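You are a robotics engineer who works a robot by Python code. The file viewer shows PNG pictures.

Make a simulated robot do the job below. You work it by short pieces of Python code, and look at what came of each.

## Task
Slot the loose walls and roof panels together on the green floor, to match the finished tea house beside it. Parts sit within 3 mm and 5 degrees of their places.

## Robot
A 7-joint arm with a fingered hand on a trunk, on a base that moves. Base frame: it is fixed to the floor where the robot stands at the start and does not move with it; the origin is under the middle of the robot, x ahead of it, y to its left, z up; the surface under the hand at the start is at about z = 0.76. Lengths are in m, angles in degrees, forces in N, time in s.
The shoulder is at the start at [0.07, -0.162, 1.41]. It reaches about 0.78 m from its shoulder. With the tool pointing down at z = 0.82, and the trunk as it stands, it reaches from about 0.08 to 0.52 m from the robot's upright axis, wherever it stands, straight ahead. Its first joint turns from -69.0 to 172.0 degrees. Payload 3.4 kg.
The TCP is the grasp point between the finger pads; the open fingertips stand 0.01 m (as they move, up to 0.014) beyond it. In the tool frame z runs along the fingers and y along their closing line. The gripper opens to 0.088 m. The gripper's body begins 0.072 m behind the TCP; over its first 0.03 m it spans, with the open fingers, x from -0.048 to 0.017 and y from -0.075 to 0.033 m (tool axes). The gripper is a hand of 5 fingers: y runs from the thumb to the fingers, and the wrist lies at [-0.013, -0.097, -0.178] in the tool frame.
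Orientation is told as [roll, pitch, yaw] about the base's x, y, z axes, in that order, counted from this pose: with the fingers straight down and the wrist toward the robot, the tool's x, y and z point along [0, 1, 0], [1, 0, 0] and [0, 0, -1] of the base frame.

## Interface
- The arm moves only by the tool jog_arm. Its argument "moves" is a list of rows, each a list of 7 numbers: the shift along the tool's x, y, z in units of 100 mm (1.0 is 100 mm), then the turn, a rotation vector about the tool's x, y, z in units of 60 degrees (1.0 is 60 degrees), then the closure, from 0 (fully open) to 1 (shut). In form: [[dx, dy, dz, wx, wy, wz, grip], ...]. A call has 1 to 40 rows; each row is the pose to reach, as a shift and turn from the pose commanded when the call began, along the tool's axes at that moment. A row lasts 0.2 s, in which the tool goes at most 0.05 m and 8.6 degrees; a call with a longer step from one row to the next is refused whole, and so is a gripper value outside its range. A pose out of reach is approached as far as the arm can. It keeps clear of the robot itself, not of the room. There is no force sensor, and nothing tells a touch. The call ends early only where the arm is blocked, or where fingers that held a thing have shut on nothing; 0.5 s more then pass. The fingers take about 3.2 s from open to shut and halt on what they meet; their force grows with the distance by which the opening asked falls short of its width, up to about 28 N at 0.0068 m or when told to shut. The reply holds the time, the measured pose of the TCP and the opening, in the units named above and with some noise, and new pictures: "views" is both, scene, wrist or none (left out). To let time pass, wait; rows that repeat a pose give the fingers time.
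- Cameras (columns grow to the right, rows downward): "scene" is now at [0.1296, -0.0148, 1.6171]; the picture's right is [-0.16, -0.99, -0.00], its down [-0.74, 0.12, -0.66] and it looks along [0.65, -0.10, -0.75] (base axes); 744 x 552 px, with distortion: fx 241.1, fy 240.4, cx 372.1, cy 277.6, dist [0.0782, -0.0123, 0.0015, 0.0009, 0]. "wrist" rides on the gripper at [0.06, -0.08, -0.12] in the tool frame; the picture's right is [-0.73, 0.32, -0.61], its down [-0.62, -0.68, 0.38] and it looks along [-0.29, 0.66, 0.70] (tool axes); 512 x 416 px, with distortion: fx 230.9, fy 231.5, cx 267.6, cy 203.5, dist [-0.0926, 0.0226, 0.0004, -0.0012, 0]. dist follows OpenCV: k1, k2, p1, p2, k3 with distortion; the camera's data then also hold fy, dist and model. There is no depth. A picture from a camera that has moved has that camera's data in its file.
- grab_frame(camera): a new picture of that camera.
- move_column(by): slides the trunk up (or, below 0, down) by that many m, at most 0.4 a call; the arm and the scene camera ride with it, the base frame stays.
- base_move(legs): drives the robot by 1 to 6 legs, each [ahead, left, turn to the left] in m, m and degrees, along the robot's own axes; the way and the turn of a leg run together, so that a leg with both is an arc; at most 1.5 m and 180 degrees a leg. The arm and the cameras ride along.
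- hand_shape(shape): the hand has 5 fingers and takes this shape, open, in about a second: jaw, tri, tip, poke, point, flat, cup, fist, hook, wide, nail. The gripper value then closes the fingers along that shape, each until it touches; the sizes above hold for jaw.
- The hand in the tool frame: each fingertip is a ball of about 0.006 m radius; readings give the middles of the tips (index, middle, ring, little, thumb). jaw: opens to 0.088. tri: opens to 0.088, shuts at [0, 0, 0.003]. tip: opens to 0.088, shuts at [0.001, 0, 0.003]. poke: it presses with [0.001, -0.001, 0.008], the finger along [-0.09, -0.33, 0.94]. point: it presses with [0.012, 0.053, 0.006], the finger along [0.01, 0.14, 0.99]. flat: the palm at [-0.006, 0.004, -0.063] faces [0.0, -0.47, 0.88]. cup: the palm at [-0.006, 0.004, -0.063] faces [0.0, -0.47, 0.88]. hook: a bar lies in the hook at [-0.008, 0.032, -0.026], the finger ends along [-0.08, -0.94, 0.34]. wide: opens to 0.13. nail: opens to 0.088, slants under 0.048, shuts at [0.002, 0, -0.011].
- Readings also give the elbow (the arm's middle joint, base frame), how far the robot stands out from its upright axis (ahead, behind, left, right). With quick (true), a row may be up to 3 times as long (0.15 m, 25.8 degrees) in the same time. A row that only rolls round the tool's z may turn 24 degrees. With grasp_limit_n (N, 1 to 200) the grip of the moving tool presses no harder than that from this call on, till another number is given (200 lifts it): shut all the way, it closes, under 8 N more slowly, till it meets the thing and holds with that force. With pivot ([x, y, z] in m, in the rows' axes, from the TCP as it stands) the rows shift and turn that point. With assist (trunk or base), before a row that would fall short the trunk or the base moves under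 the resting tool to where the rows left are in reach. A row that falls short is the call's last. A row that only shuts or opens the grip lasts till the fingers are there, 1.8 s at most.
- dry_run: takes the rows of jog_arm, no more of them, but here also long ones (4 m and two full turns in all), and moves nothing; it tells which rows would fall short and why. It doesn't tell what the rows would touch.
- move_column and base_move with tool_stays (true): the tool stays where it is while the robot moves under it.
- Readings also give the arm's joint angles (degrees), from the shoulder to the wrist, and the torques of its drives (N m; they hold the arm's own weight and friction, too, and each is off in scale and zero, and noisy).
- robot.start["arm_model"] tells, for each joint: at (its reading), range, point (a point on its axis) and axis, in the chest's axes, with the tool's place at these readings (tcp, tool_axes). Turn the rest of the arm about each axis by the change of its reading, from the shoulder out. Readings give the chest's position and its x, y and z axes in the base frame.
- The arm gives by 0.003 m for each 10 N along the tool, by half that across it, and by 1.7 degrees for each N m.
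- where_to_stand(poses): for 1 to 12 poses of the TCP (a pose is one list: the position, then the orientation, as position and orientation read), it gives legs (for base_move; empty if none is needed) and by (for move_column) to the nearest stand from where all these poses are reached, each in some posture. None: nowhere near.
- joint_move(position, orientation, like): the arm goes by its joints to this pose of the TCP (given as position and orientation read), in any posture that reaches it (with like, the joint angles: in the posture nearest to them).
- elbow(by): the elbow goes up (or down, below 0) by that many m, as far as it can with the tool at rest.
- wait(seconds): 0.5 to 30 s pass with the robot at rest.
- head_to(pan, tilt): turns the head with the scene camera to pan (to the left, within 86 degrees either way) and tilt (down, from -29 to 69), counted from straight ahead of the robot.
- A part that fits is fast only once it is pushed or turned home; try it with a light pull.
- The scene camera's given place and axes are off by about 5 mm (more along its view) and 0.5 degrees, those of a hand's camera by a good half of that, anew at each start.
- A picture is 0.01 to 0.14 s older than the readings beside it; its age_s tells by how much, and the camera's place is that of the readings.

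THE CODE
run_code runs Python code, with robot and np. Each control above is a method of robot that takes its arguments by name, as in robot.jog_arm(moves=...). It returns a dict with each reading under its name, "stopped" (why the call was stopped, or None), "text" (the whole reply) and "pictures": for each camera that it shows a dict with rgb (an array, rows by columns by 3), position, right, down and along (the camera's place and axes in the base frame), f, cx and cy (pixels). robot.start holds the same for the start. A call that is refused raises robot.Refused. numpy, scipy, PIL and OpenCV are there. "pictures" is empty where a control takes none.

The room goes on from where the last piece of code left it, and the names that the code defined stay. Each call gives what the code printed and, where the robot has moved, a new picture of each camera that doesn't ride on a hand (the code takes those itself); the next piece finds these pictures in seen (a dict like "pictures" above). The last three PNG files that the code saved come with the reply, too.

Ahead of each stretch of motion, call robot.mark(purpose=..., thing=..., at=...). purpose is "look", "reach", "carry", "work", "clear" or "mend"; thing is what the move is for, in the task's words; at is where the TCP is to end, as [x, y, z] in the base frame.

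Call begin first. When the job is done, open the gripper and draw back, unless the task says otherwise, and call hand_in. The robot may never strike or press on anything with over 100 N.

Request:
begin()

```text
The code runs in /workdir/runs/start0.
time: 0.0
position: [0.4452, -0.0992, 1.0137]
orientation: [0.1, 0.0, -0.1]
finger_gap: 0.0877
shape: jaw
fingertips: [[0.0054, 0.0491, 0.0017], [-0.0095, 0.0493, 0.002], [-0.0226, 0.0496, -0.0003], [-0.036, 0.0477, -0.0157], [0.0009, -0.0502, 0.0011]]
joint angles: [6.6, 16.3, -25.2, 114.7, 0.2, -80.6, 29.7]
joint torques: [6.22, 0.58, 1.49, 4.32, -0.25, 0.51, 0.06]
elbow: [0.1296, -0.2354, 1.1178]
trunk travel left (down, up): [-0.897, 0.043]
robot x, y, heading: [0.0015, 0.0018, -0.1]
stands out: [0.509, 0.261, 0.261, 0.304]
chest position: [-0.0001, -0.0013, 1.4091]
chest axes: [[1.0, 0.0, -0.0002], [0.0, 1.0, 0.0012], [0.0002, -0.0012, 1.0]]
head pan, tilt: [-9.2, 49.0]
at 0 s; pictures: scene
```

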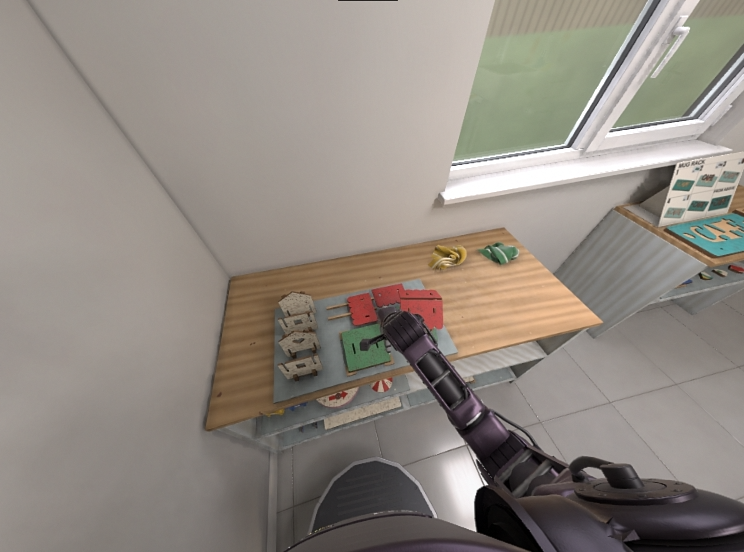

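```python
import cv2, os
from PIL import Image
print(robot.start.keys())
print(robot.start['arm_model'])
r=robot.grab_frame(camera='scene'); S0=r['pictures']['scene']
print({k:v for k,v in S0.items() if k!='rgb'})
r=robot.grab_frame(camera='wrist'); W0=r['pictures']['wrist']
print({k:v for k,v in W0.items() if k!='rgb'})
print(r['text'])
def crop(p,box,s,name):
    im=p['rgb'] if isinstance(p,dict) else p
    x0,y0,x1,y1=box
    c=cv2.resize(np.ascontiguousarray(im[y0:y1,x0:x1]),None,fx=s,fy=s,interpolation=cv2.INTER_CUBIC)
    Image.fromarray(c).save(name)
crop(S0,(260,260,480,420),5,'s.png')
crop(W0,(0,0,512,416),2,'w.png')
```

```text
dict_keys(['stopped', 'text', 'time', 'position', 'orientation', 'finger_gap', 'shape', 'fingertips', 'joint angles', 'joint torques', 'elbow', 'trunk travel left (down, up)', 'robot x, y, heading', 'stands out', 'chest position', 'chest axes', 'head pan, tilt', 'pictures', 'arm_model'])
{'at': [6.63, 16.29, -25.24, 114.73, 0.18, -80.64, 29.7], 'range': [[-66.0, 170.0], [-23.0, 147.0], [-147.0, 147.0], [2.0, 144.0], [-164.0, 164.0], [-81.0, 81.0], [-172.0, 172.0]], 'point': [[0.0697, -0.0934, 0.0001], [0.0697, -0.1599, 0.0002], [0.08, -0.186, -0.0881], [0.13, -0.2353, -0.2946], [0.2091, -0.1968, -0.2873], [0.348, -0.1099, -0.2189], [0.3811, -0.1099, -0.2628]], 'axis': [[0.0, -1.0, 0.0012], [-0.9933, -0.0001, -0.1157], [0.111, -0.2816, -0.9531], [0.3941, -0.8679, 0.3024], [0.7822, 0.4895, 0.3854], [0.3957, -0.8681, 0.2996], [0.6021, -0.0012, -0.7985]], 'slides': [False, False, False, False, False, False, False], 'tcp': [0.4449, -0.0975, -0.3967], 'tool_axes': [[0.0, 1.0, -0.0015], [1.0, 0.0, 0.0003], [0.0003, -0.0015, -1.0]]}
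{'position': array([ 0.1296, -0.0148,  1.6171]), 'right': array([-0.1595, -0.9872, -0.0012]), 'down': array([-0.7449,  0.1211, -0.656 ]), 'along': array([ 0.6478, -0.1038, -0.7547]), 'f': 241.1, 'cx': 372.1, 'cy': 277.6, 'fy': 240.4, 'dist': array([ 0.0782, -0.0123,  0.0015,  0.0009,  0.    ]), 'model': 'radial', 'age_s': 0.038}
{'position': array([ 0.365 , -0.0409,  1.1348]), 'right': array([ 0.3222, -0.7265,  0.607 ]), 'down': array([-0.6811, -0.6231, -0.3844]), 'along': array([ 0.6575, -0.2895, -0.6956]), 'f': 230.9, 'cx': 267.6, 'cy': 203.5, 'fy': 231.5, 'dist': array([-0.0926,  0.0226,  0.0004, -0.0012,  0.    ]), 'model': 'radial', 'age_s': 0.042}
taken
at 0 s; pictures: s.png, w.png
```

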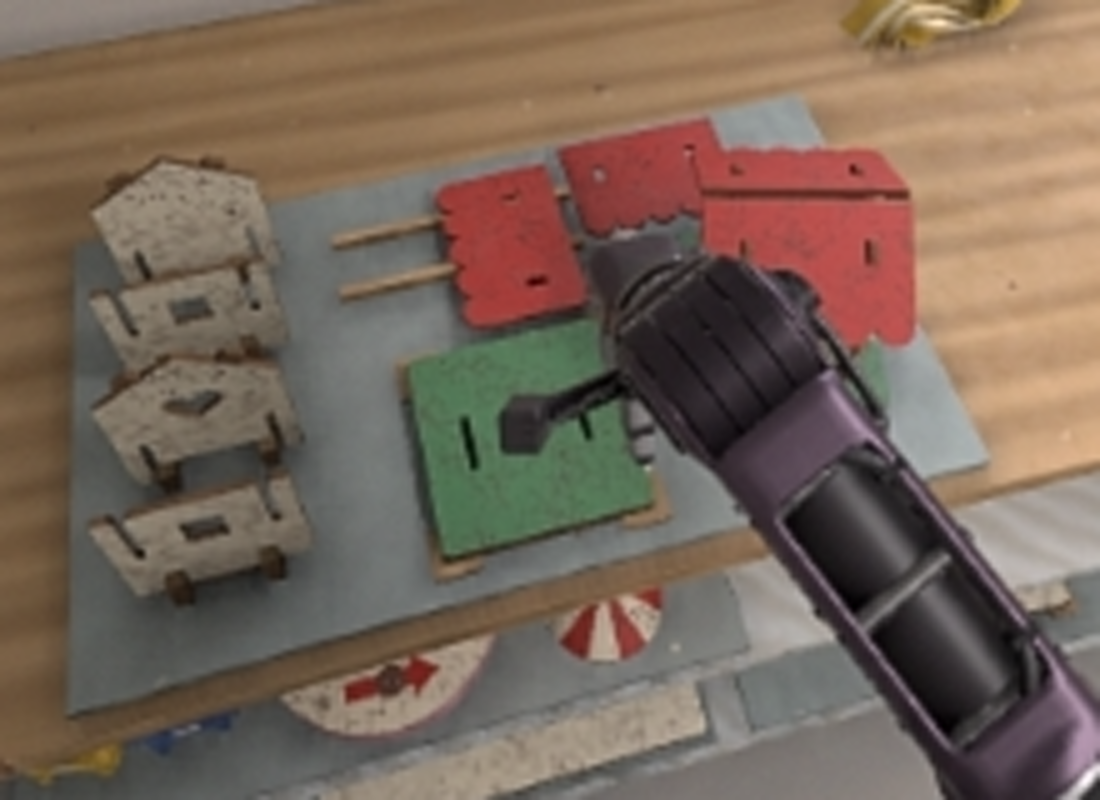

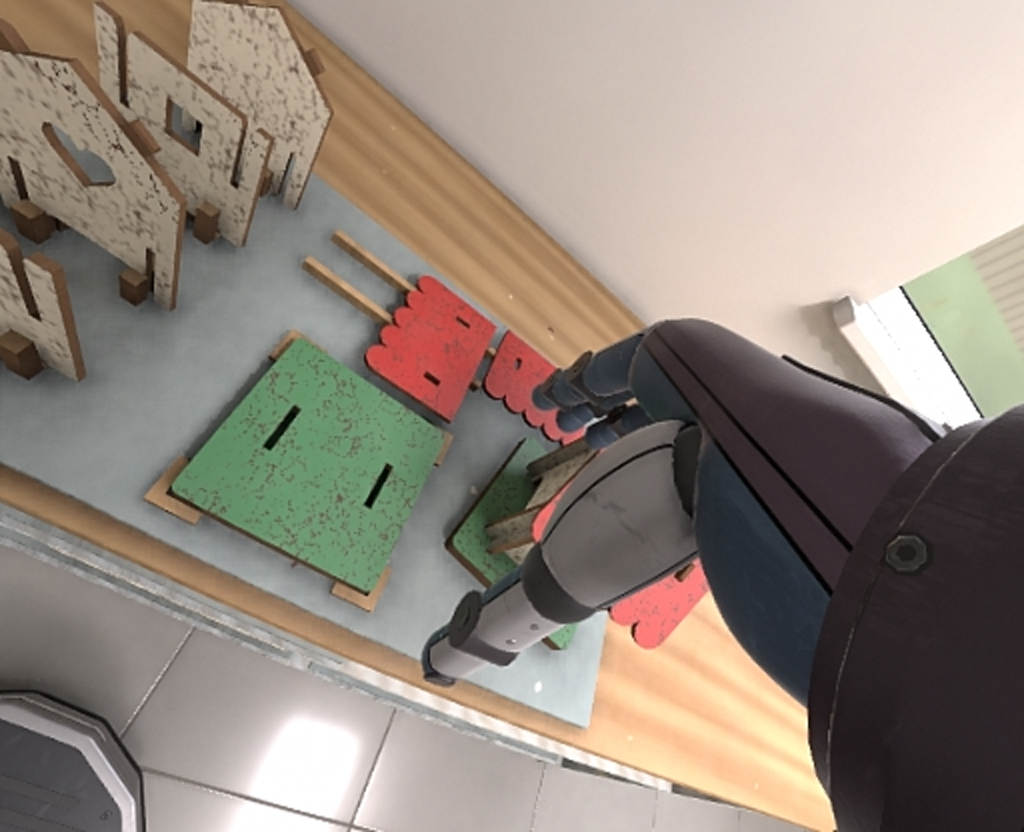

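```python
from scipy.spatial.transform import Rotation as Rot
def K(p): return np.array([[p['f'],0,p['cx']],[0,p['fy'],p['cy']],[0,0,1.]])
def Rc(p):
    R=np.array([p['right'],p['down'],p['along']]); u,_,v=np.linalg.svd(R); return u@v
def proj(p,X):
    X=np.asarray(X,float); sh=X.shape[:-1]
    c=(X.reshape(-1,3)-p['position'])@Rc(p).T
    x=c[:,0]/c[:,2]; y=c[:,1]/c[:,2]; k1,k2,p1,p2,k3=p['dist']; r2=x*x+y*y
    d=1+k1*r2+k2*r2*r2+k3*r2**3
    xd=x*d+2*p1*x*y+p2*(r2+2*x*x); yd=y*d+p1*(r2+2*y*y)+2*p2*x*y
    o=np.stack([p['f']*xd+p['cx'],p['fy']*yd+p['cy']],-1)
    o[c[:,2]<=0]=-1e4
    return o.reshape(sh+(2,))
def ray(p,uv):
    uv=np.asarray(uv,float).reshape(-1,1,2)
    n=cv2.undistortPointsIter(uv,K(p),np.asarray(p['dist'],float),None,None,(3,50,1e-9)).reshape(-1,2)
    d=np.c_[n,np.ones(len(n))]@Rc(p); return d/np.linalg.norm(d,axis=1,keepdims=True)
def onz(p,uv,z):
    d=ray(p,uv); t=(z-p['position'][2])/d[:,2]; return p['position']+d*t[:,None]
def tri(obs):
    A=np.zeros((3,3));b=np.zeros(3)
    for p,uv in obs:
        d=ray(p,uv)[0];M=np.eye(3)-np.outer(d,d);A+=M;b+=M@p['position']
    X=np.linalg.solve(A,b)
    return X,[np.round(proj(p,X)-uv,1) for p,uv in obs]
def avg(cam,n=8):
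    ps=[robot.grab_frame(camera=cam)['pictures'][cam] for _ in range(n)]
    p=dict(ps[-1]); p['rgb']=np.clip(np.mean([q['rgb'].astype(float) for q in ps],0)+.5,0,255).astype(np.uint8)
    for k in ['position','right','down','along']: p[k]=np.mean([q[k] for q in ps],0)
    p['sd']=np.std([q['position'] for q in ps],0)
    return p
def top(p,z,xr,yr,res=0.0005,name=None,grid=0.02):
    xs=np.arange(xr[1],xr[0],-res); ys=np.arange(yr[1],yr[0],-res)
    X,Y=np.meshgrid(xs,ys,indexing='ij'); uv=proj(p,np.stack([X,Y,np.full_like(X,z)],-1)).astype(np.float32)
    im=cv2.remap(p['rgb'],uv[...,0],uv[...,1],cv2.INTER_CUBIC)
    if grid:
        for x in np.arange(np.ceil(xr[0]/grid)*grid,xr[1],grid):
            i=int(round((xr[1]-x)/res)); cv2.line(im,(0,i),(12,i),(255,255,0),1); cv2.putText(im,'%d'%round(x*1000),(13,i+4),0,0.4,(0,0,255),1)
        for y in np.arange(np.ceil(yr[0]/grid)*grid,yr[1],grid):
            j=int(round((yr[1]-y)/res)); cv2.line(im,(j,0),(j,12),(255,255,0),1); cv2.putText(im,'%d'%round(y*1000),(j-12,24),0,0.4,(0,0,255),1)
    if name: Image.fromarray(im).save(name)
    return im
S0=avg('scene'); W0=avg('wrist'); print(S0['sd'],W0['sd'])
top(S0,0.765,(0.25,0.7),(-0.4,0.35),0.0006,'ts.png',0.05)
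top(W0,0.765,(0.25,0.7),(-0.4,0.35),0.0006,'tw.png',0.05)
crop(W0,(0,0,256,208),5,'w.png')
```

```text
[2.77555756e-17 3.46944695e-18 2.22044605e-16] [0. 0. 0.]
at 0 s; pictures: ts.png, tw.png, w.png
```

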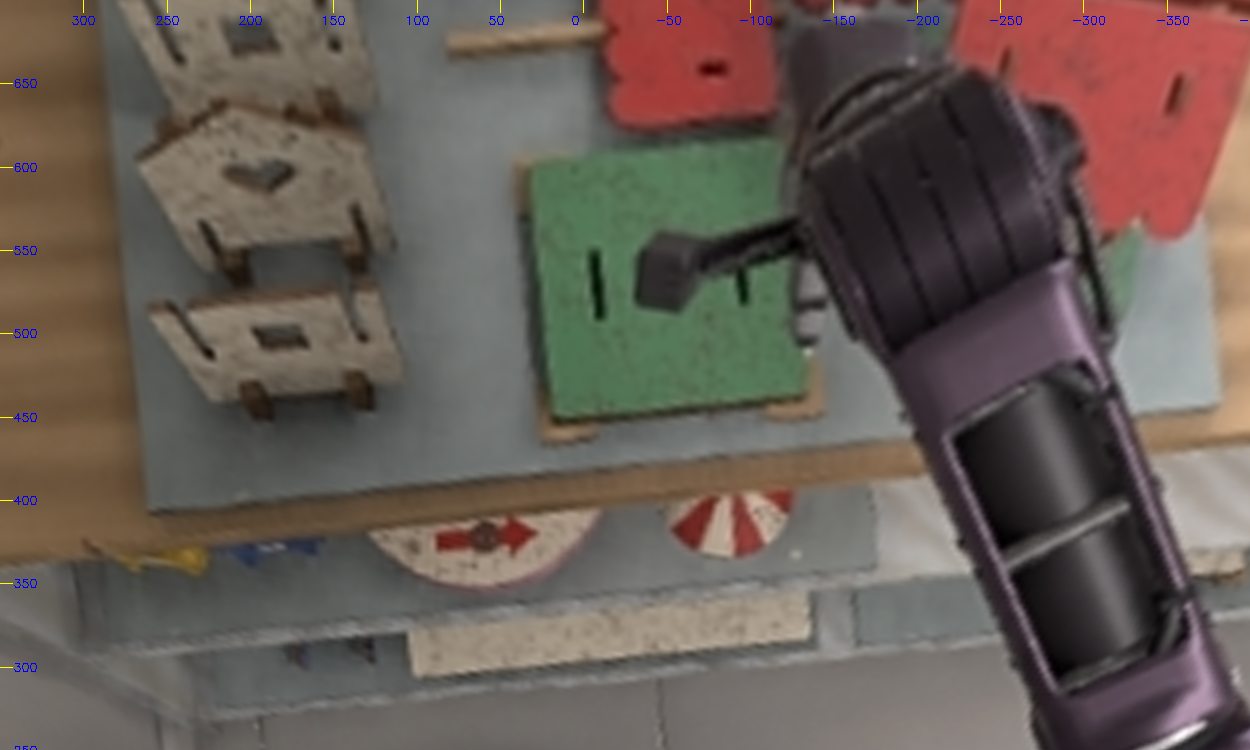

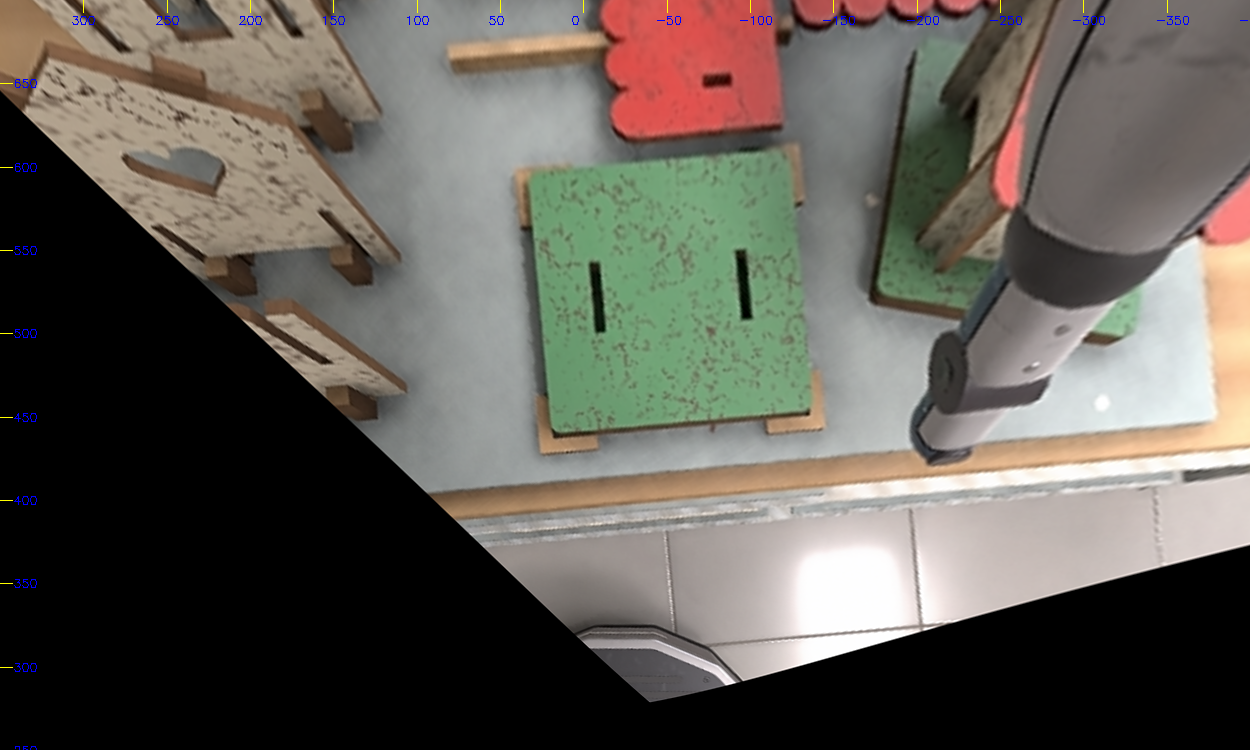

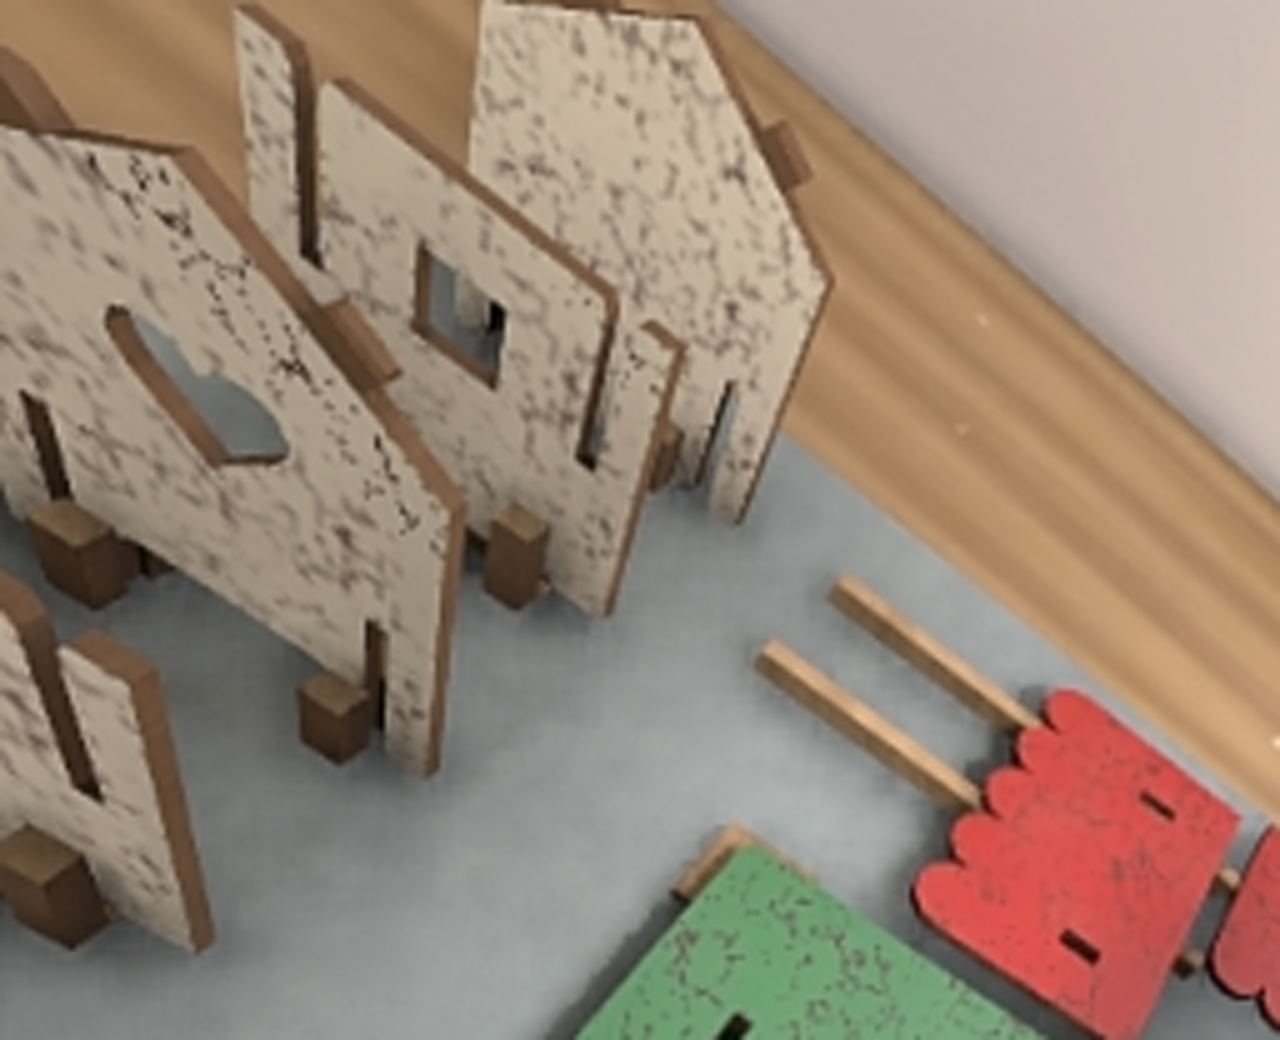

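```python
top(S0,0.775,(0.4,0.9),(-0.45,0.35),0.0007,'ts.png',0.05)
top(W0,0.775,(0.4,0.9),(-0.45,0.35),0.0007,'tw.png',0.05)
crop(W0,(170,120,370,340),5,'w.png')
```

```text
at 0 s; pictures: ts.png, tw.png, w.png
```

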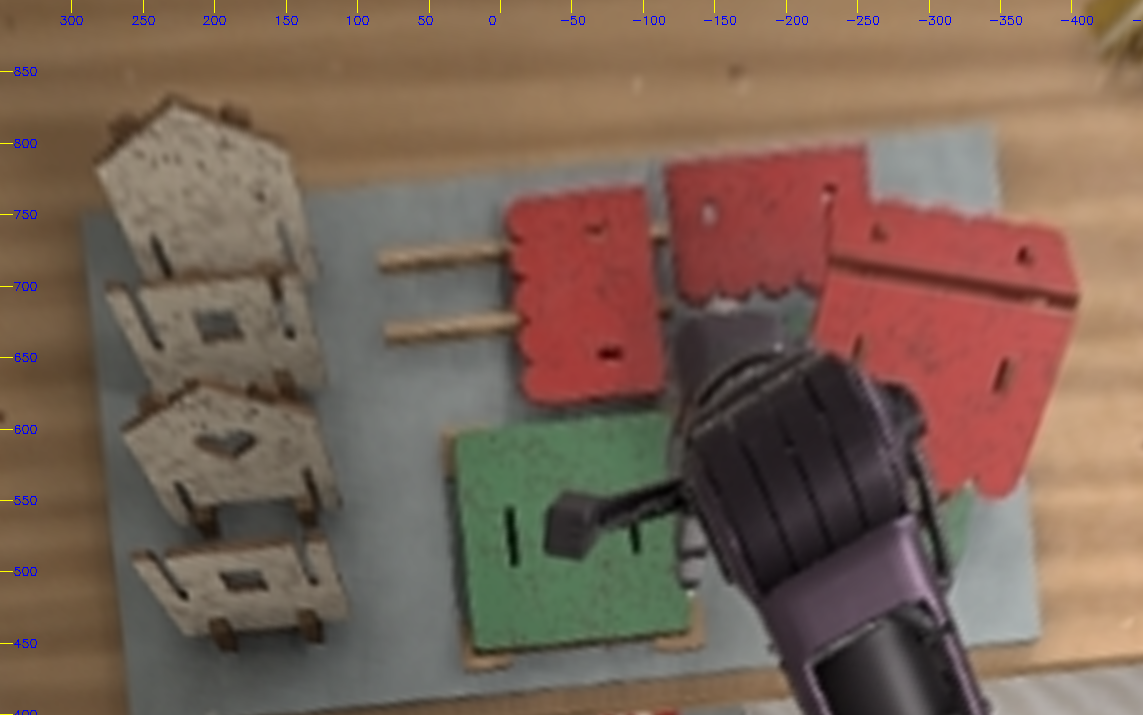

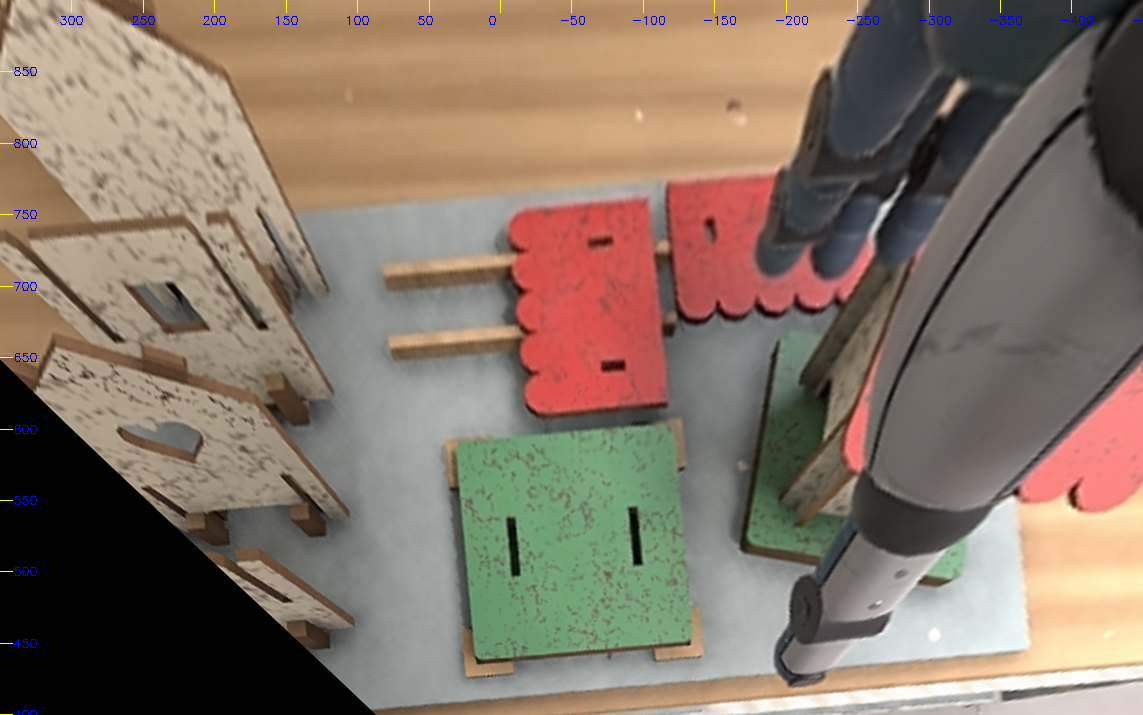

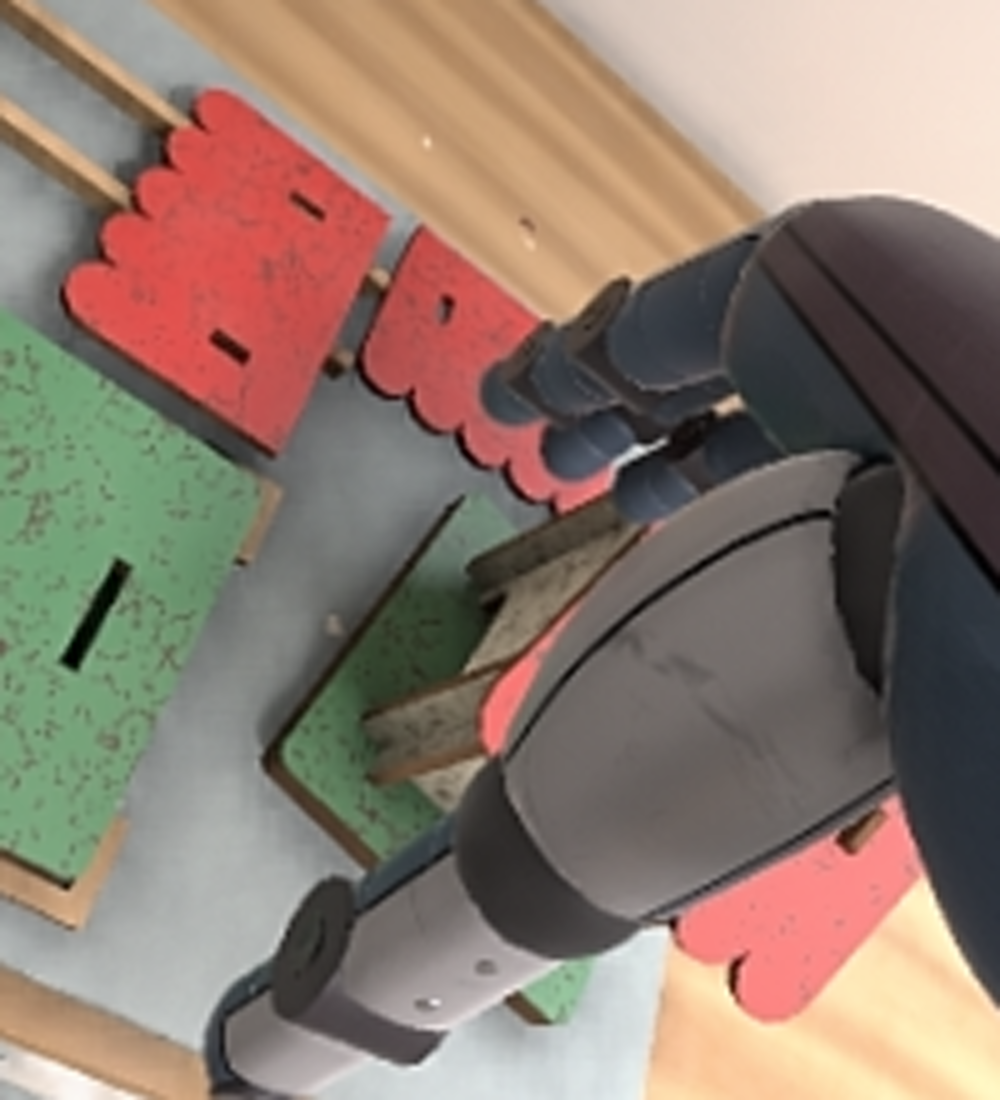

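```python
def cs(u,v): return (260+(u+.5)/5-.5,260+(v+.5)/5-.5)
def cw(u,v): return ((u+.5)/5-.5,(v+.5)/5-.5)
for n,a,b in [('B peak',(170,355),(178,152)),('B eave R',(277,368),(450,515)),('D peak',(160,160),(693,22)),('D eave R',(256,178),(826,283)),('C top R',(272,262),(676,355)),('C top L',(90,296),(235,10)),('A top R',(291,477),(130,685)),('A bot R',(311,547),(195,952)),('floor FL',(406,364),(748,845)),('stick1',(333,238),(840,583)),('stick2',(340,290),(766,649))]:
    print(n,*tri([(S0,cs(*a)),(W0,cw(*b))]))
print('table',onz(S0,[(205,429),(230,277),(602,322),(505,228)],0.76))
print('floor pts',onz(S0,[(275,452),(277,545),(512,381),(375,460),(315,515),(435,510)],0.0))
AM=robot.start['arm_model']; q0=np.array(AM['at']); QR=np.array(AM['range'])
def fk(q,all=False):
    R=np.eye(3);t=np.zeros(3);pts=[]
    for i in range(7):
        a=np.array(AM['axis'][i]);a/=np.linalg.norm(a);p=np.array(AM['point'][i])
        pts.append(R@p+t)
        Ri=Rot.from_rotvec(a*np.radians(q[i]-q0[i])).as_matrix()
        t=t+R@(p-Ri@p);R=R@Ri
    P=R@np.array(AM['tcp'])+t;Rt=R@np.array(AM['tool_axes']).T
    return (P,Rt,np.array(pts)) if all else (P,Rt)
R0=np.array([[0,1,0],[1,0,0],[0,0,-1.]]).T
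def rpy2R(o): return Rot.from_euler('xyz',o,degrees=True).as_matrix()@R0
def R2rpy(R): return Rot.from_matrix(R@R0.T).as_euler('xyz',degrees=True)
print(fk(q0))
poses={'A':[0.47,0.17,0.84,0,0,5],'D':[0.70,0.19,0.88,0,0,5],'Dup':[0.70,0.19,1.0,0,0,5],'sL':[0.522,-0.009,0.85,0,0,94.5],'sR':[0.529,-0.096,0.85,0,0,94.5],'gN':[0.48,-0.055,0.89,0,0,4.5],'gNup':[0.48,-0.055,1.0,0,0,4.5],
'r1':[0.685,-0.06,0.78,0,0,94.5],'r1p':[0.52,-0.01,0.885,0,35,94.5],'r2':[0.73,-0.185,0.765,0,0,4],'r2p':[0.53,-0.095,0.885,0,-35,94.5]}
print(robot.where_to_stand(poses=list(poses.values()))['text'])
print(robot.where_to_stand(poses=list(poses.values())[:7])['text'])
print(robot.where_to_stand(poses=list(poses.values())[7:])['text'])
```

```text
B peak [0.54663682 0.17315129 0.91689841] [array([-0.1,  0.6]), array([ 2. , -0.6])]
B eave R [0.5514635  0.11406671 0.87142885] [array([-0.1,  0.6]), array([ 1.6, -0.8])]
D peak [0.71309009 0.19050756 0.91296514] [array([-0.2,  0.3]), array([0.9, 0.1])]
D eave R [0.71840652 0.1299524  0.87087801] [array([-0.2,  0.2]), array([0.7, 0.1])]
C top R [0.62525597 0.11485186 0.89001608] [array([-0.3,  0.5]), array([ 1.6, -0.2])]
C top L [0.62133106 0.23880109 0.88415153] [array([-0.2,  0.7]), array([ 2.4, -0.4])]
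A top R [0.46401468 0.10127775 0.89140342] [array([0.1, 0.6]), array([ 1.4, -1.6])]
A bot R [0.46599738 0.10598944 0.77156755] [array([0.5, 0.9]), array([ 0.8, -2.4])]
floor FL [0.60993054 0.03544387 0.74458811] [array([-0.2,  0.6]), array([ 1.2, -0.5])]
stick1 [0.7417721  0.09010354 0.74245907] [array([-0.4,  0.5]), array([ 1.4, -0. ])]
stick2 [0.68626501 0.08555422 0.74488334] [array([-0.4,  0.7]), array([ 1.6, -0.3])]
table [[ 0.3606804   0.4477168   0.76      ]
 [ 0.97500518  0.5146545   0.76      ]
 [ 0.49958425 -0.97197052  0.76      ]
 [ 1.10976434 -0.92140853  0.76      ]]
floor pts [[ 0.3880283   0.46799079  0.        ]
 [ 0.06075347  0.41841072  0.        ]
 [ 0.52363882 -0.96823247  0.        ]
 [ 0.26506147 -0.04953358  0.        ]
 [ 0.12081148  0.25714487  0.        ]
 [ 0.0482823  -0.29650341  0.        ]]
(array([ 0.4449, -0.0975, -0.3967]), array([[ 0.0e+00,  1.0e+00,  3.0e-04],
       [ 1.0e+00,  0.0e+00, -1.5e-03],
       [-1.5e-03,  3.0e-04, -1.0e+00]]))
legs: [[0.075, 0.075, 0.0], [0.0, 0.0, 30.0]]
by: -0.5
legs: [[0.0, 0.075, 0.0], [0.0, 0.0, 60.0]]
by: -0.3
legs: [[0.075, 0.0, 0.0], [0.0, 0.0, 30.0]]
by: -0.4
at 0 s; pictures: scene
```

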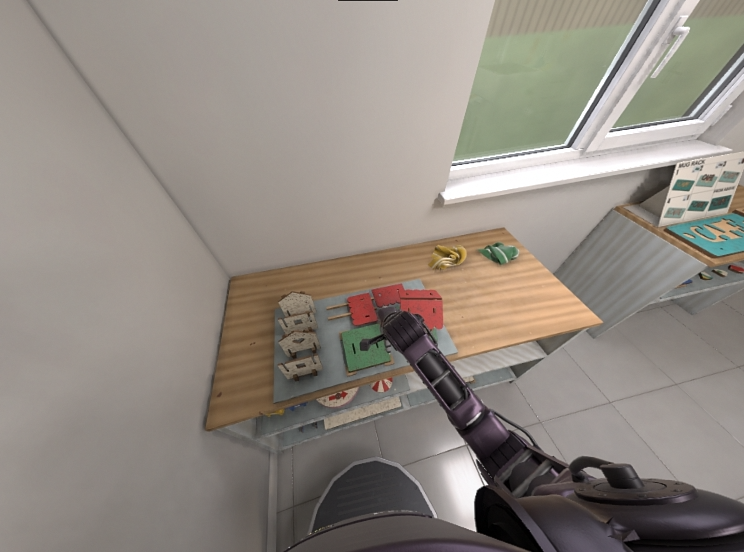

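```python
from scipy.optimize import least_squares
AX=np.array(AM['axis']);AX/=np.linalg.norm(AX,axis=1,keepdims=True);PT=np.array(AM['point'])
def rod(a,t):
    Kx=np.array([[0,-a[2],a[1]],[a[2],0,-a[0]],[-a[1],a[0],0]]);return np.eye(3)+np.sin(t)*Kx+(1-np.cos(t))*Kx@Kx
def fkj(q):
    R=np.eye(3);t=np.zeros(3);pts=[];ax=[]
    for i in range(7):
        pts.append(R@PT[i]+t);ax.append(R@AX[i]);Ri=rod(AX[i],np.radians(q[i]-q0[i]));t=t+R@(PT[i]-Ri@PT[i]);R=R@Ri
    P=R@np.array(AM['tcp'])+t;Rt=R@np.array(AM['tool_axes']).T;pts=np.array(pts);ax=np.array(ax)
    return P,Rt,pts,np.vstack([np.cross(ax,P-pts).T,ax.T])
def marg(q): return np.minimum(q-QR[:,0],QR[:,1]-q)
def ik(P,R,qs,it=60):
    q=qs.copy()
    for k in range(it):
        p,r,pts,J=fkj(q);e=np.r_[P-p,0.3*Rot.from_matrix(R@r.T).as_rotvec()];J[3:]*=0.3
        Ji=J.T@np.linalg.inv(J@J.T+1e-4*np.eye(6))
        g=np.exp(-(q-QR[:,0])/12)-np.exp(-(QR[:,1]-q)/12)
        dq=Ji@e+((np.eye(7)-Ji@J)@np.clip(g,-1,1)*0.4 if k<it-6 else 0)
        m=np.abs(dq).max(); q=q+np.degrees(dq*min(1,0.3/max(m,1e-9)))
    return q,np.linalg.norm(e),pts
def stand_eval(bx,by,h,cz,ps,verbose=False):
    Rz=Rot.from_euler('z',h,degrees=True).as_matrix();c=np.array([bx,by,cz]);out=[]
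    for n,p in ps.items():
        q,e,pts=ik(Rz.T@(np.array(p[:3])-c),Rz.T@rpy2R(p[3:]),q0)
        m=marg(q).min() if e<1e-3 else -99;out.append(round(m))
        if verbose: print(n,np.round(q),round(m),'elbow',np.round(Rz@pts[3]+c,2))
    return out
poses['A'][2]=0.86;poses['D'][2]=0.89;poses['sL'][2]=poses['sR'][2]=0.86
poses['r1b']=[0.685,-0.06,0.78,0,0,-85.5]
poses['r1pR']=[0.53,-0.095,0.885,0,35,-85.5]
poses['r2pL']=[0.52,-0.01,0.885,0,-35,-85.5]
print(rpy2R([0,35,94.5]).round(2))
print(list(poses))
for bx,by,h in [(0.08,0.1,5),(0.08,0.08,30),(0.08,0.05,45),(0.08,0.1,45),(0.08,0,60)]:
    for cz in [1.35,1.28,1.2,1.1]:
        print(bx,by,h,cz,stand_eval(bx,by,h,cz,poses))
```

```text
[[-1.   -0.06  0.05]
 [-0.08  0.82 -0.57]
 [-0.   -0.57 -0.82]]
['A', 'D', 'Dup', 'sL', 'sR', 'gN', 'gNup', 'r1', 'r1p', 'r2', 'r2p', 'r1b', 'r1pR', 'r2pL']
0.08 0.1 5 1.35 [15, 14, 18, 33, 27, 21, 11, -99, 27, -99, -99, -99, 17, -9]
0.08 0.1 5 1.28 [6, 22, 22, 32, 27, 13, 2, -99, 24, -99, -3, -99, 11, -17]
0.08 0.1 5 1.2 [-8, 20, 23, 30, 24, 5, -3, -99, 21, 36, 3, 6, -51, -21]
0.08 0.1 5 1.1 [-33, 23, 22, 26, 19, -2, 0, 3, 18, 30, 4, -7, -12, -21]
0.08 0.08 30 1.35 [15, 21, 10, 43, 35, 22, 2, -99, 26, -99, -6, -99, 25, -9]
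0.08 0.08 30 1.28 [5, 8, 17, 41, 37, 9, -8, -99, 21, 30, 6, 22, 25, -14]
0.08 0.08 30 1.2 [-9, 15, 17, 32, 19, -4, -14, 14, 14, 44, 10, 13, 1, -17]
0.08 0.08 30 1.1 [-33, 18, 15, 18, 5, -13, -21, 15, 4, 39, 1, 9, -18, -19]
0.08 0.05 45 1.35 [14, 18, 12, 39, 48, 20, -1, -99, 27, -99, -3, -99, 16, -6]
0.08 0.05 45 1.28 [4, 8, 13, 30, 16, 6, -11, -99, 22, 41, 5, 28, 7, -12]
0.08 0.05 45 1.2 [-10, 13, 12, 17, 10, -7, -17, 19, 9, 38, 3, 23, -7, -15]
0.08 0.05 45 1.1 [-32, 12, 7, 8, 0, -17, -28, 20, -11, 28, -4, 21, -26, -14]
0.08 0.1 45 1.35 [16, 19, 15, 57, -46, 20, 3, -99, 33, -99, -99, -99, 13, -3]
0.08 0.1 45 1.28 [5, 15, 13, 18, 13, 10, -6, -99, 19, 20, -5, 29, 5, -7]
0.08 0.1 45 1.2 [-11, 14, 9, 13, 6, -2, -12, 12, 2, 35, -6, 28, -9, -9]
0.08 0.1 45 1.1 [-35, 10, 4, 3, -7, -11, -22, 13, -17, 28, -14, 27, -28, -7]
0.08 0 60 1.35 [12, 16, 13, 42, 42, 18, -3, -99, 36, -99, 1, 18, 10, 4]
0.08 0 60 1.28 [3, 12, 9, 17, 12, 5, -13, 17, 14, 34, 5, 28, 2, 0]
0.08 0 60 1.2 [-11, 11, 3, 12, 6, -9, -20, 21, 0, 32, 2, 32, -12, -6]
0.08 0 60 1.1 [-29, 4, -5, 5, -2, -20, -101, 10, -19, 21, -4, 34, -30, -9]
at 0 s; pictures: none, as the robot has not moved
```

```python
pw={'A':[0.465,0.165,0.865,0,0,5],'Aup':[0.465,0.165,0.93,0,0,5],'Bup':[0.545,0.175,1.04,0,0,5],'D':[0.71,0.19,0.885,0,0,5],'Dup':[0.71,0.19,0.96,0,0,5],'sL':[0.522,-0.009,0.865,0,0,94.5],'sR':[0.529,-0.096,0.865,0,0,94.5],'gN':[0.48,-0.055,0.895,0,0,4.5],'gNup':[0.48,-0.055,1.04,0,0,4.5]}
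pr={'r1':[0.685,-0.06,0.778,0,0,94.5],'r1up':[0.66,-0.04,0.98,0,10,94.5],'r1p':[0.52,-0.01,0.90,0,37,94.5],'r2':[0.73,-0.185,0.768,0,0,4],'r2up':[0.7,-0.17,1.0,0,0,30],'r2p':[0.53,-0.095,0.90,0,-37,94.5]}
print(list(pw),list(pr))
for bx,by,h in [(0.08,0.1,10),(0.08,0.1,20),(0.08,0.08,25),(0.06,0.08,30),(0.08,0.06,30),(0.06,0.06,40)]:
    for cz in [1.41,1.37]: print(bx,by,h,cz,stand_eval(bx,by,h,cz,pw))
    for cz in [1.24,1.2]: print('     roof',cz,stand_eval(bx,by,h,cz,pr))
```

```text
['A', 'Aup', 'Bup', 'D', 'Dup', 'sL', 'sR', 'gN', 'gNup'] ['r1', 'r1up', 'r1p', 'r2', 'r2up', 'r2p']
0.08 0.1 10 1.41 [22, 14, -2, -99, 23, 34, 26, 32, 11]
0.08 0.1 10 1.37 [17, 9, -10, -99, 23, 34, 28, 25, 6]
     roof 1.24 [-99, 17, 20, 26, 28, 0]
     roof 1.2 [-99, 14, 19, 39, 26, 2]
0.08 0.1 20 1.41 [23, 14, -2, -99, 25, 37, 28, 35, 8]
0.08 0.1 20 1.37 [17, 9, -11, 31, 17, 37, 30, 28, 2]
     roof 1.24 [-99, 17, 18, 39, 29, 0]
     roof 1.2 [-99, 14, 16, 40, 25, 1]
0.08 0.08 25 1.41 [22, 13, -2, 20, 23, 40, 31, 34, 6]
0.08 0.08 25 1.37 [17, 8, -10, 32, 15, 40, 33, 26, 0]
     roof 1.24 [-99, 17, 18, 47, 34, 8]
     roof 1.2 [12, 14, 15, 41, 29, -2]
0.06 0.08 30 1.41 [22, 13, -2, -99, 25, 38, 29, 35, 8]
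0.06 0.08 30 1.37 [17, 8, -10, 34, 16, 39, 31, 28, 2]
     roof 1.24 [-99, 15, 17, 39, 32, 4]
     roof 1.2 [-99, 12, 13, 43, 25, 0]
0.08 0.06 30 1.41 [21, 13, -2, 26, 21, 43, 34, 32, 5]
0.08 0.06 30 1.37 [16, 8, -10, 30, 13, 44, 36, 25, -2]
     roof 1.24 [9, 17, 17, 48, 28, 11]
     roof 1.2 [16, 13, 14, 42, 22, 12]
0.06 0.06 40 1.41 [21, 13, -1, 33, 21, 43, 42, 27, 6]
0.06 0.06 40 1.37 [16, 7, -9, 29, 14, 45, 34, 25, 0]
     roof 1.24 [-99, 13, 12, 46, 19, 4]
     roof 1.2 [12, 7, 7, 49, 14, 3]
at 0 s; pictures: none, as the robot has not moved
```

```python
robot.mark(purpose='reach',thing='first side wall',at=[0.515,0.197,1.014])
r=robot.base_move(legs=[[0.0939,0.0377,30]]);print(r['text']);last=r
S1=avg('scene');W1=avg('wrist')
crop(W1,(0,0,512,416),2,'w.png')
top(S1,0.77,(0.38,0.9),(-0.45,0.35),0.0007,'ts.png',0.05)
```

```text
time: 2.0
position: [0.5158, 0.1899, 1.0138]
orientation: [0.1, 0.0, 29.5]
finger_gap: 0.0877
shape: jaw
fingertips: [[0.0054, 0.0491, 0.0017], [-0.0095, 0.0493, 0.002], [-0.0226, 0.0496, -0.0003], [-0.036, 0.0477, -0.0157], [0.0009, -0.0502, 0.0011]]
joint angles: [6.6, 16.3, -25.2, 114.6, 0.3, -80.5, 29.7]
joint torques: [6.84, 0.51, 1.48, 4.18, -0.28, 0.54, 0.07]
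elbow: [0.3101, -0.082, 1.1154]
trunk travel left (down, up): [-0.897, 0.043]
robot x, y, heading: [0.078, 0.0545, 29.6]
stands out: [0.508, 0.261, 0.261, 0.304]
chest position: [0.0787, 0.0559, 1.4095]
chest axes: [[0.8705, 0.4921, 0.0009], [-0.4921, 0.8705, 0.0017], [0.0001, -0.0019, 1.0]]
head pan, tilt: [-9.2, 49.0]
at 2 s; pictures: scene, w.png, ts.png
```

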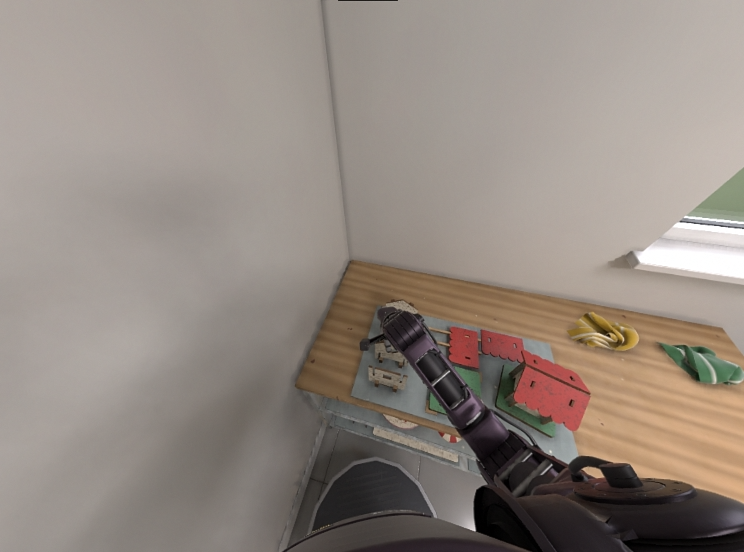

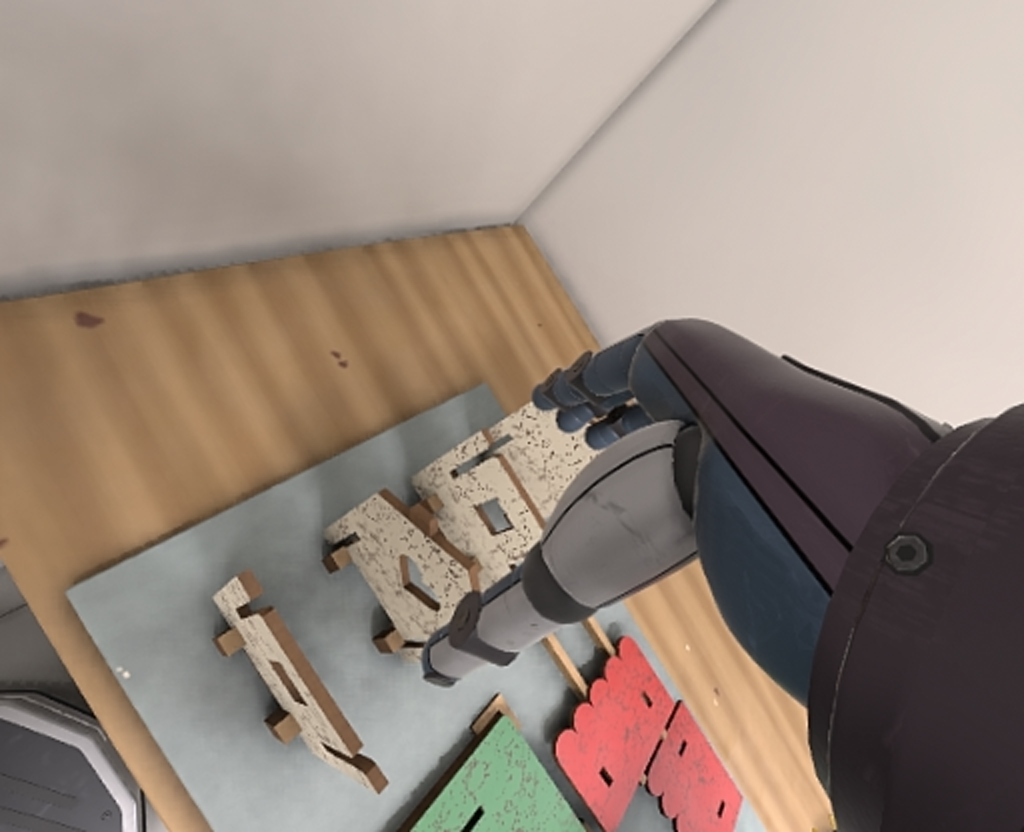

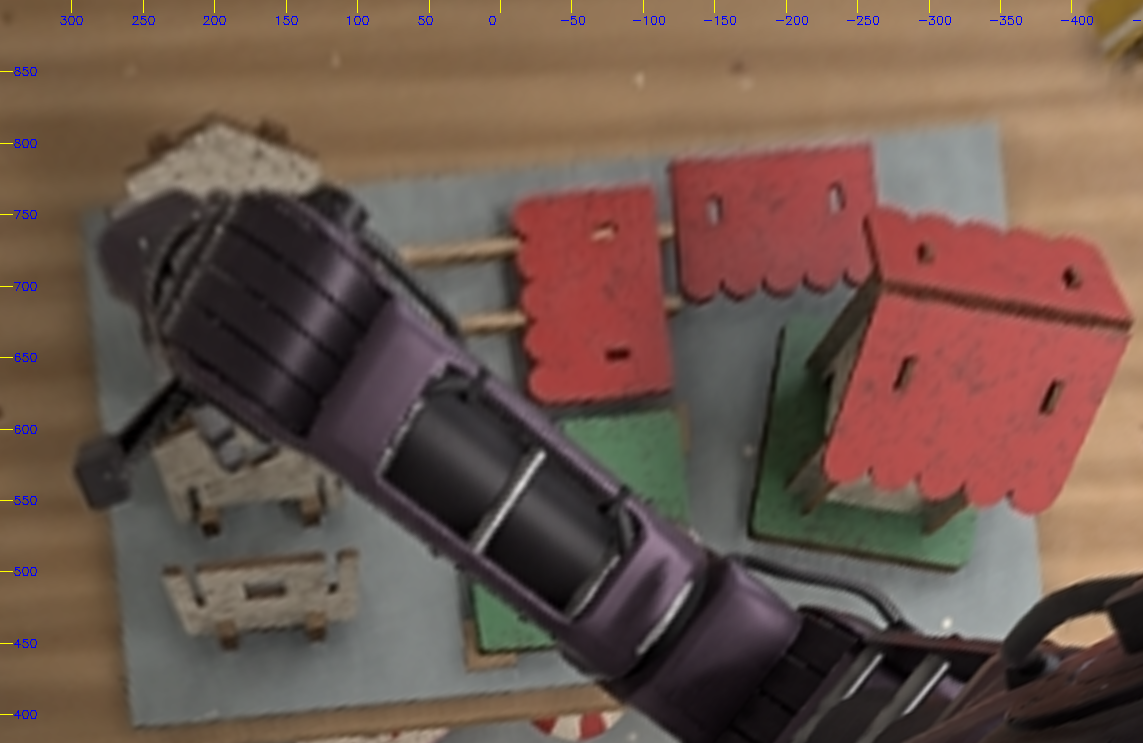

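```python
crop(W1,(90,270,210,410),8,'a.png')
crop(W1,(150,180,310,340),7,'b.png')
crop(W1,(190,295,390,416),6,'c.png')
print({k:v for k,v in W1.items() if k!='rgb'})
```

```text
{'position': array([0.415 , 0.2026, 1.1331]), 'right': array([ 0.6385, -0.4732,  0.607 ]), 'down': array([-0.2862, -0.8781, -0.3835]), 'along': array([ 0.7144,  0.0712, -0.6961]), 'f': 230.9, 'cx': 267.6, 'cy': 203.5, 'fy': 231.5, 'dist': array([-0.0926,  0.0226,  0.0004, -0.0012,  0.    ]), 'model': 'radial', 'age_s': 0.047, 'sd': array([0.00000000e+00, 5.55111512e-17, 0.00000000e+00])}
at 2 s; pictures: a.png, b.png, c.png
```

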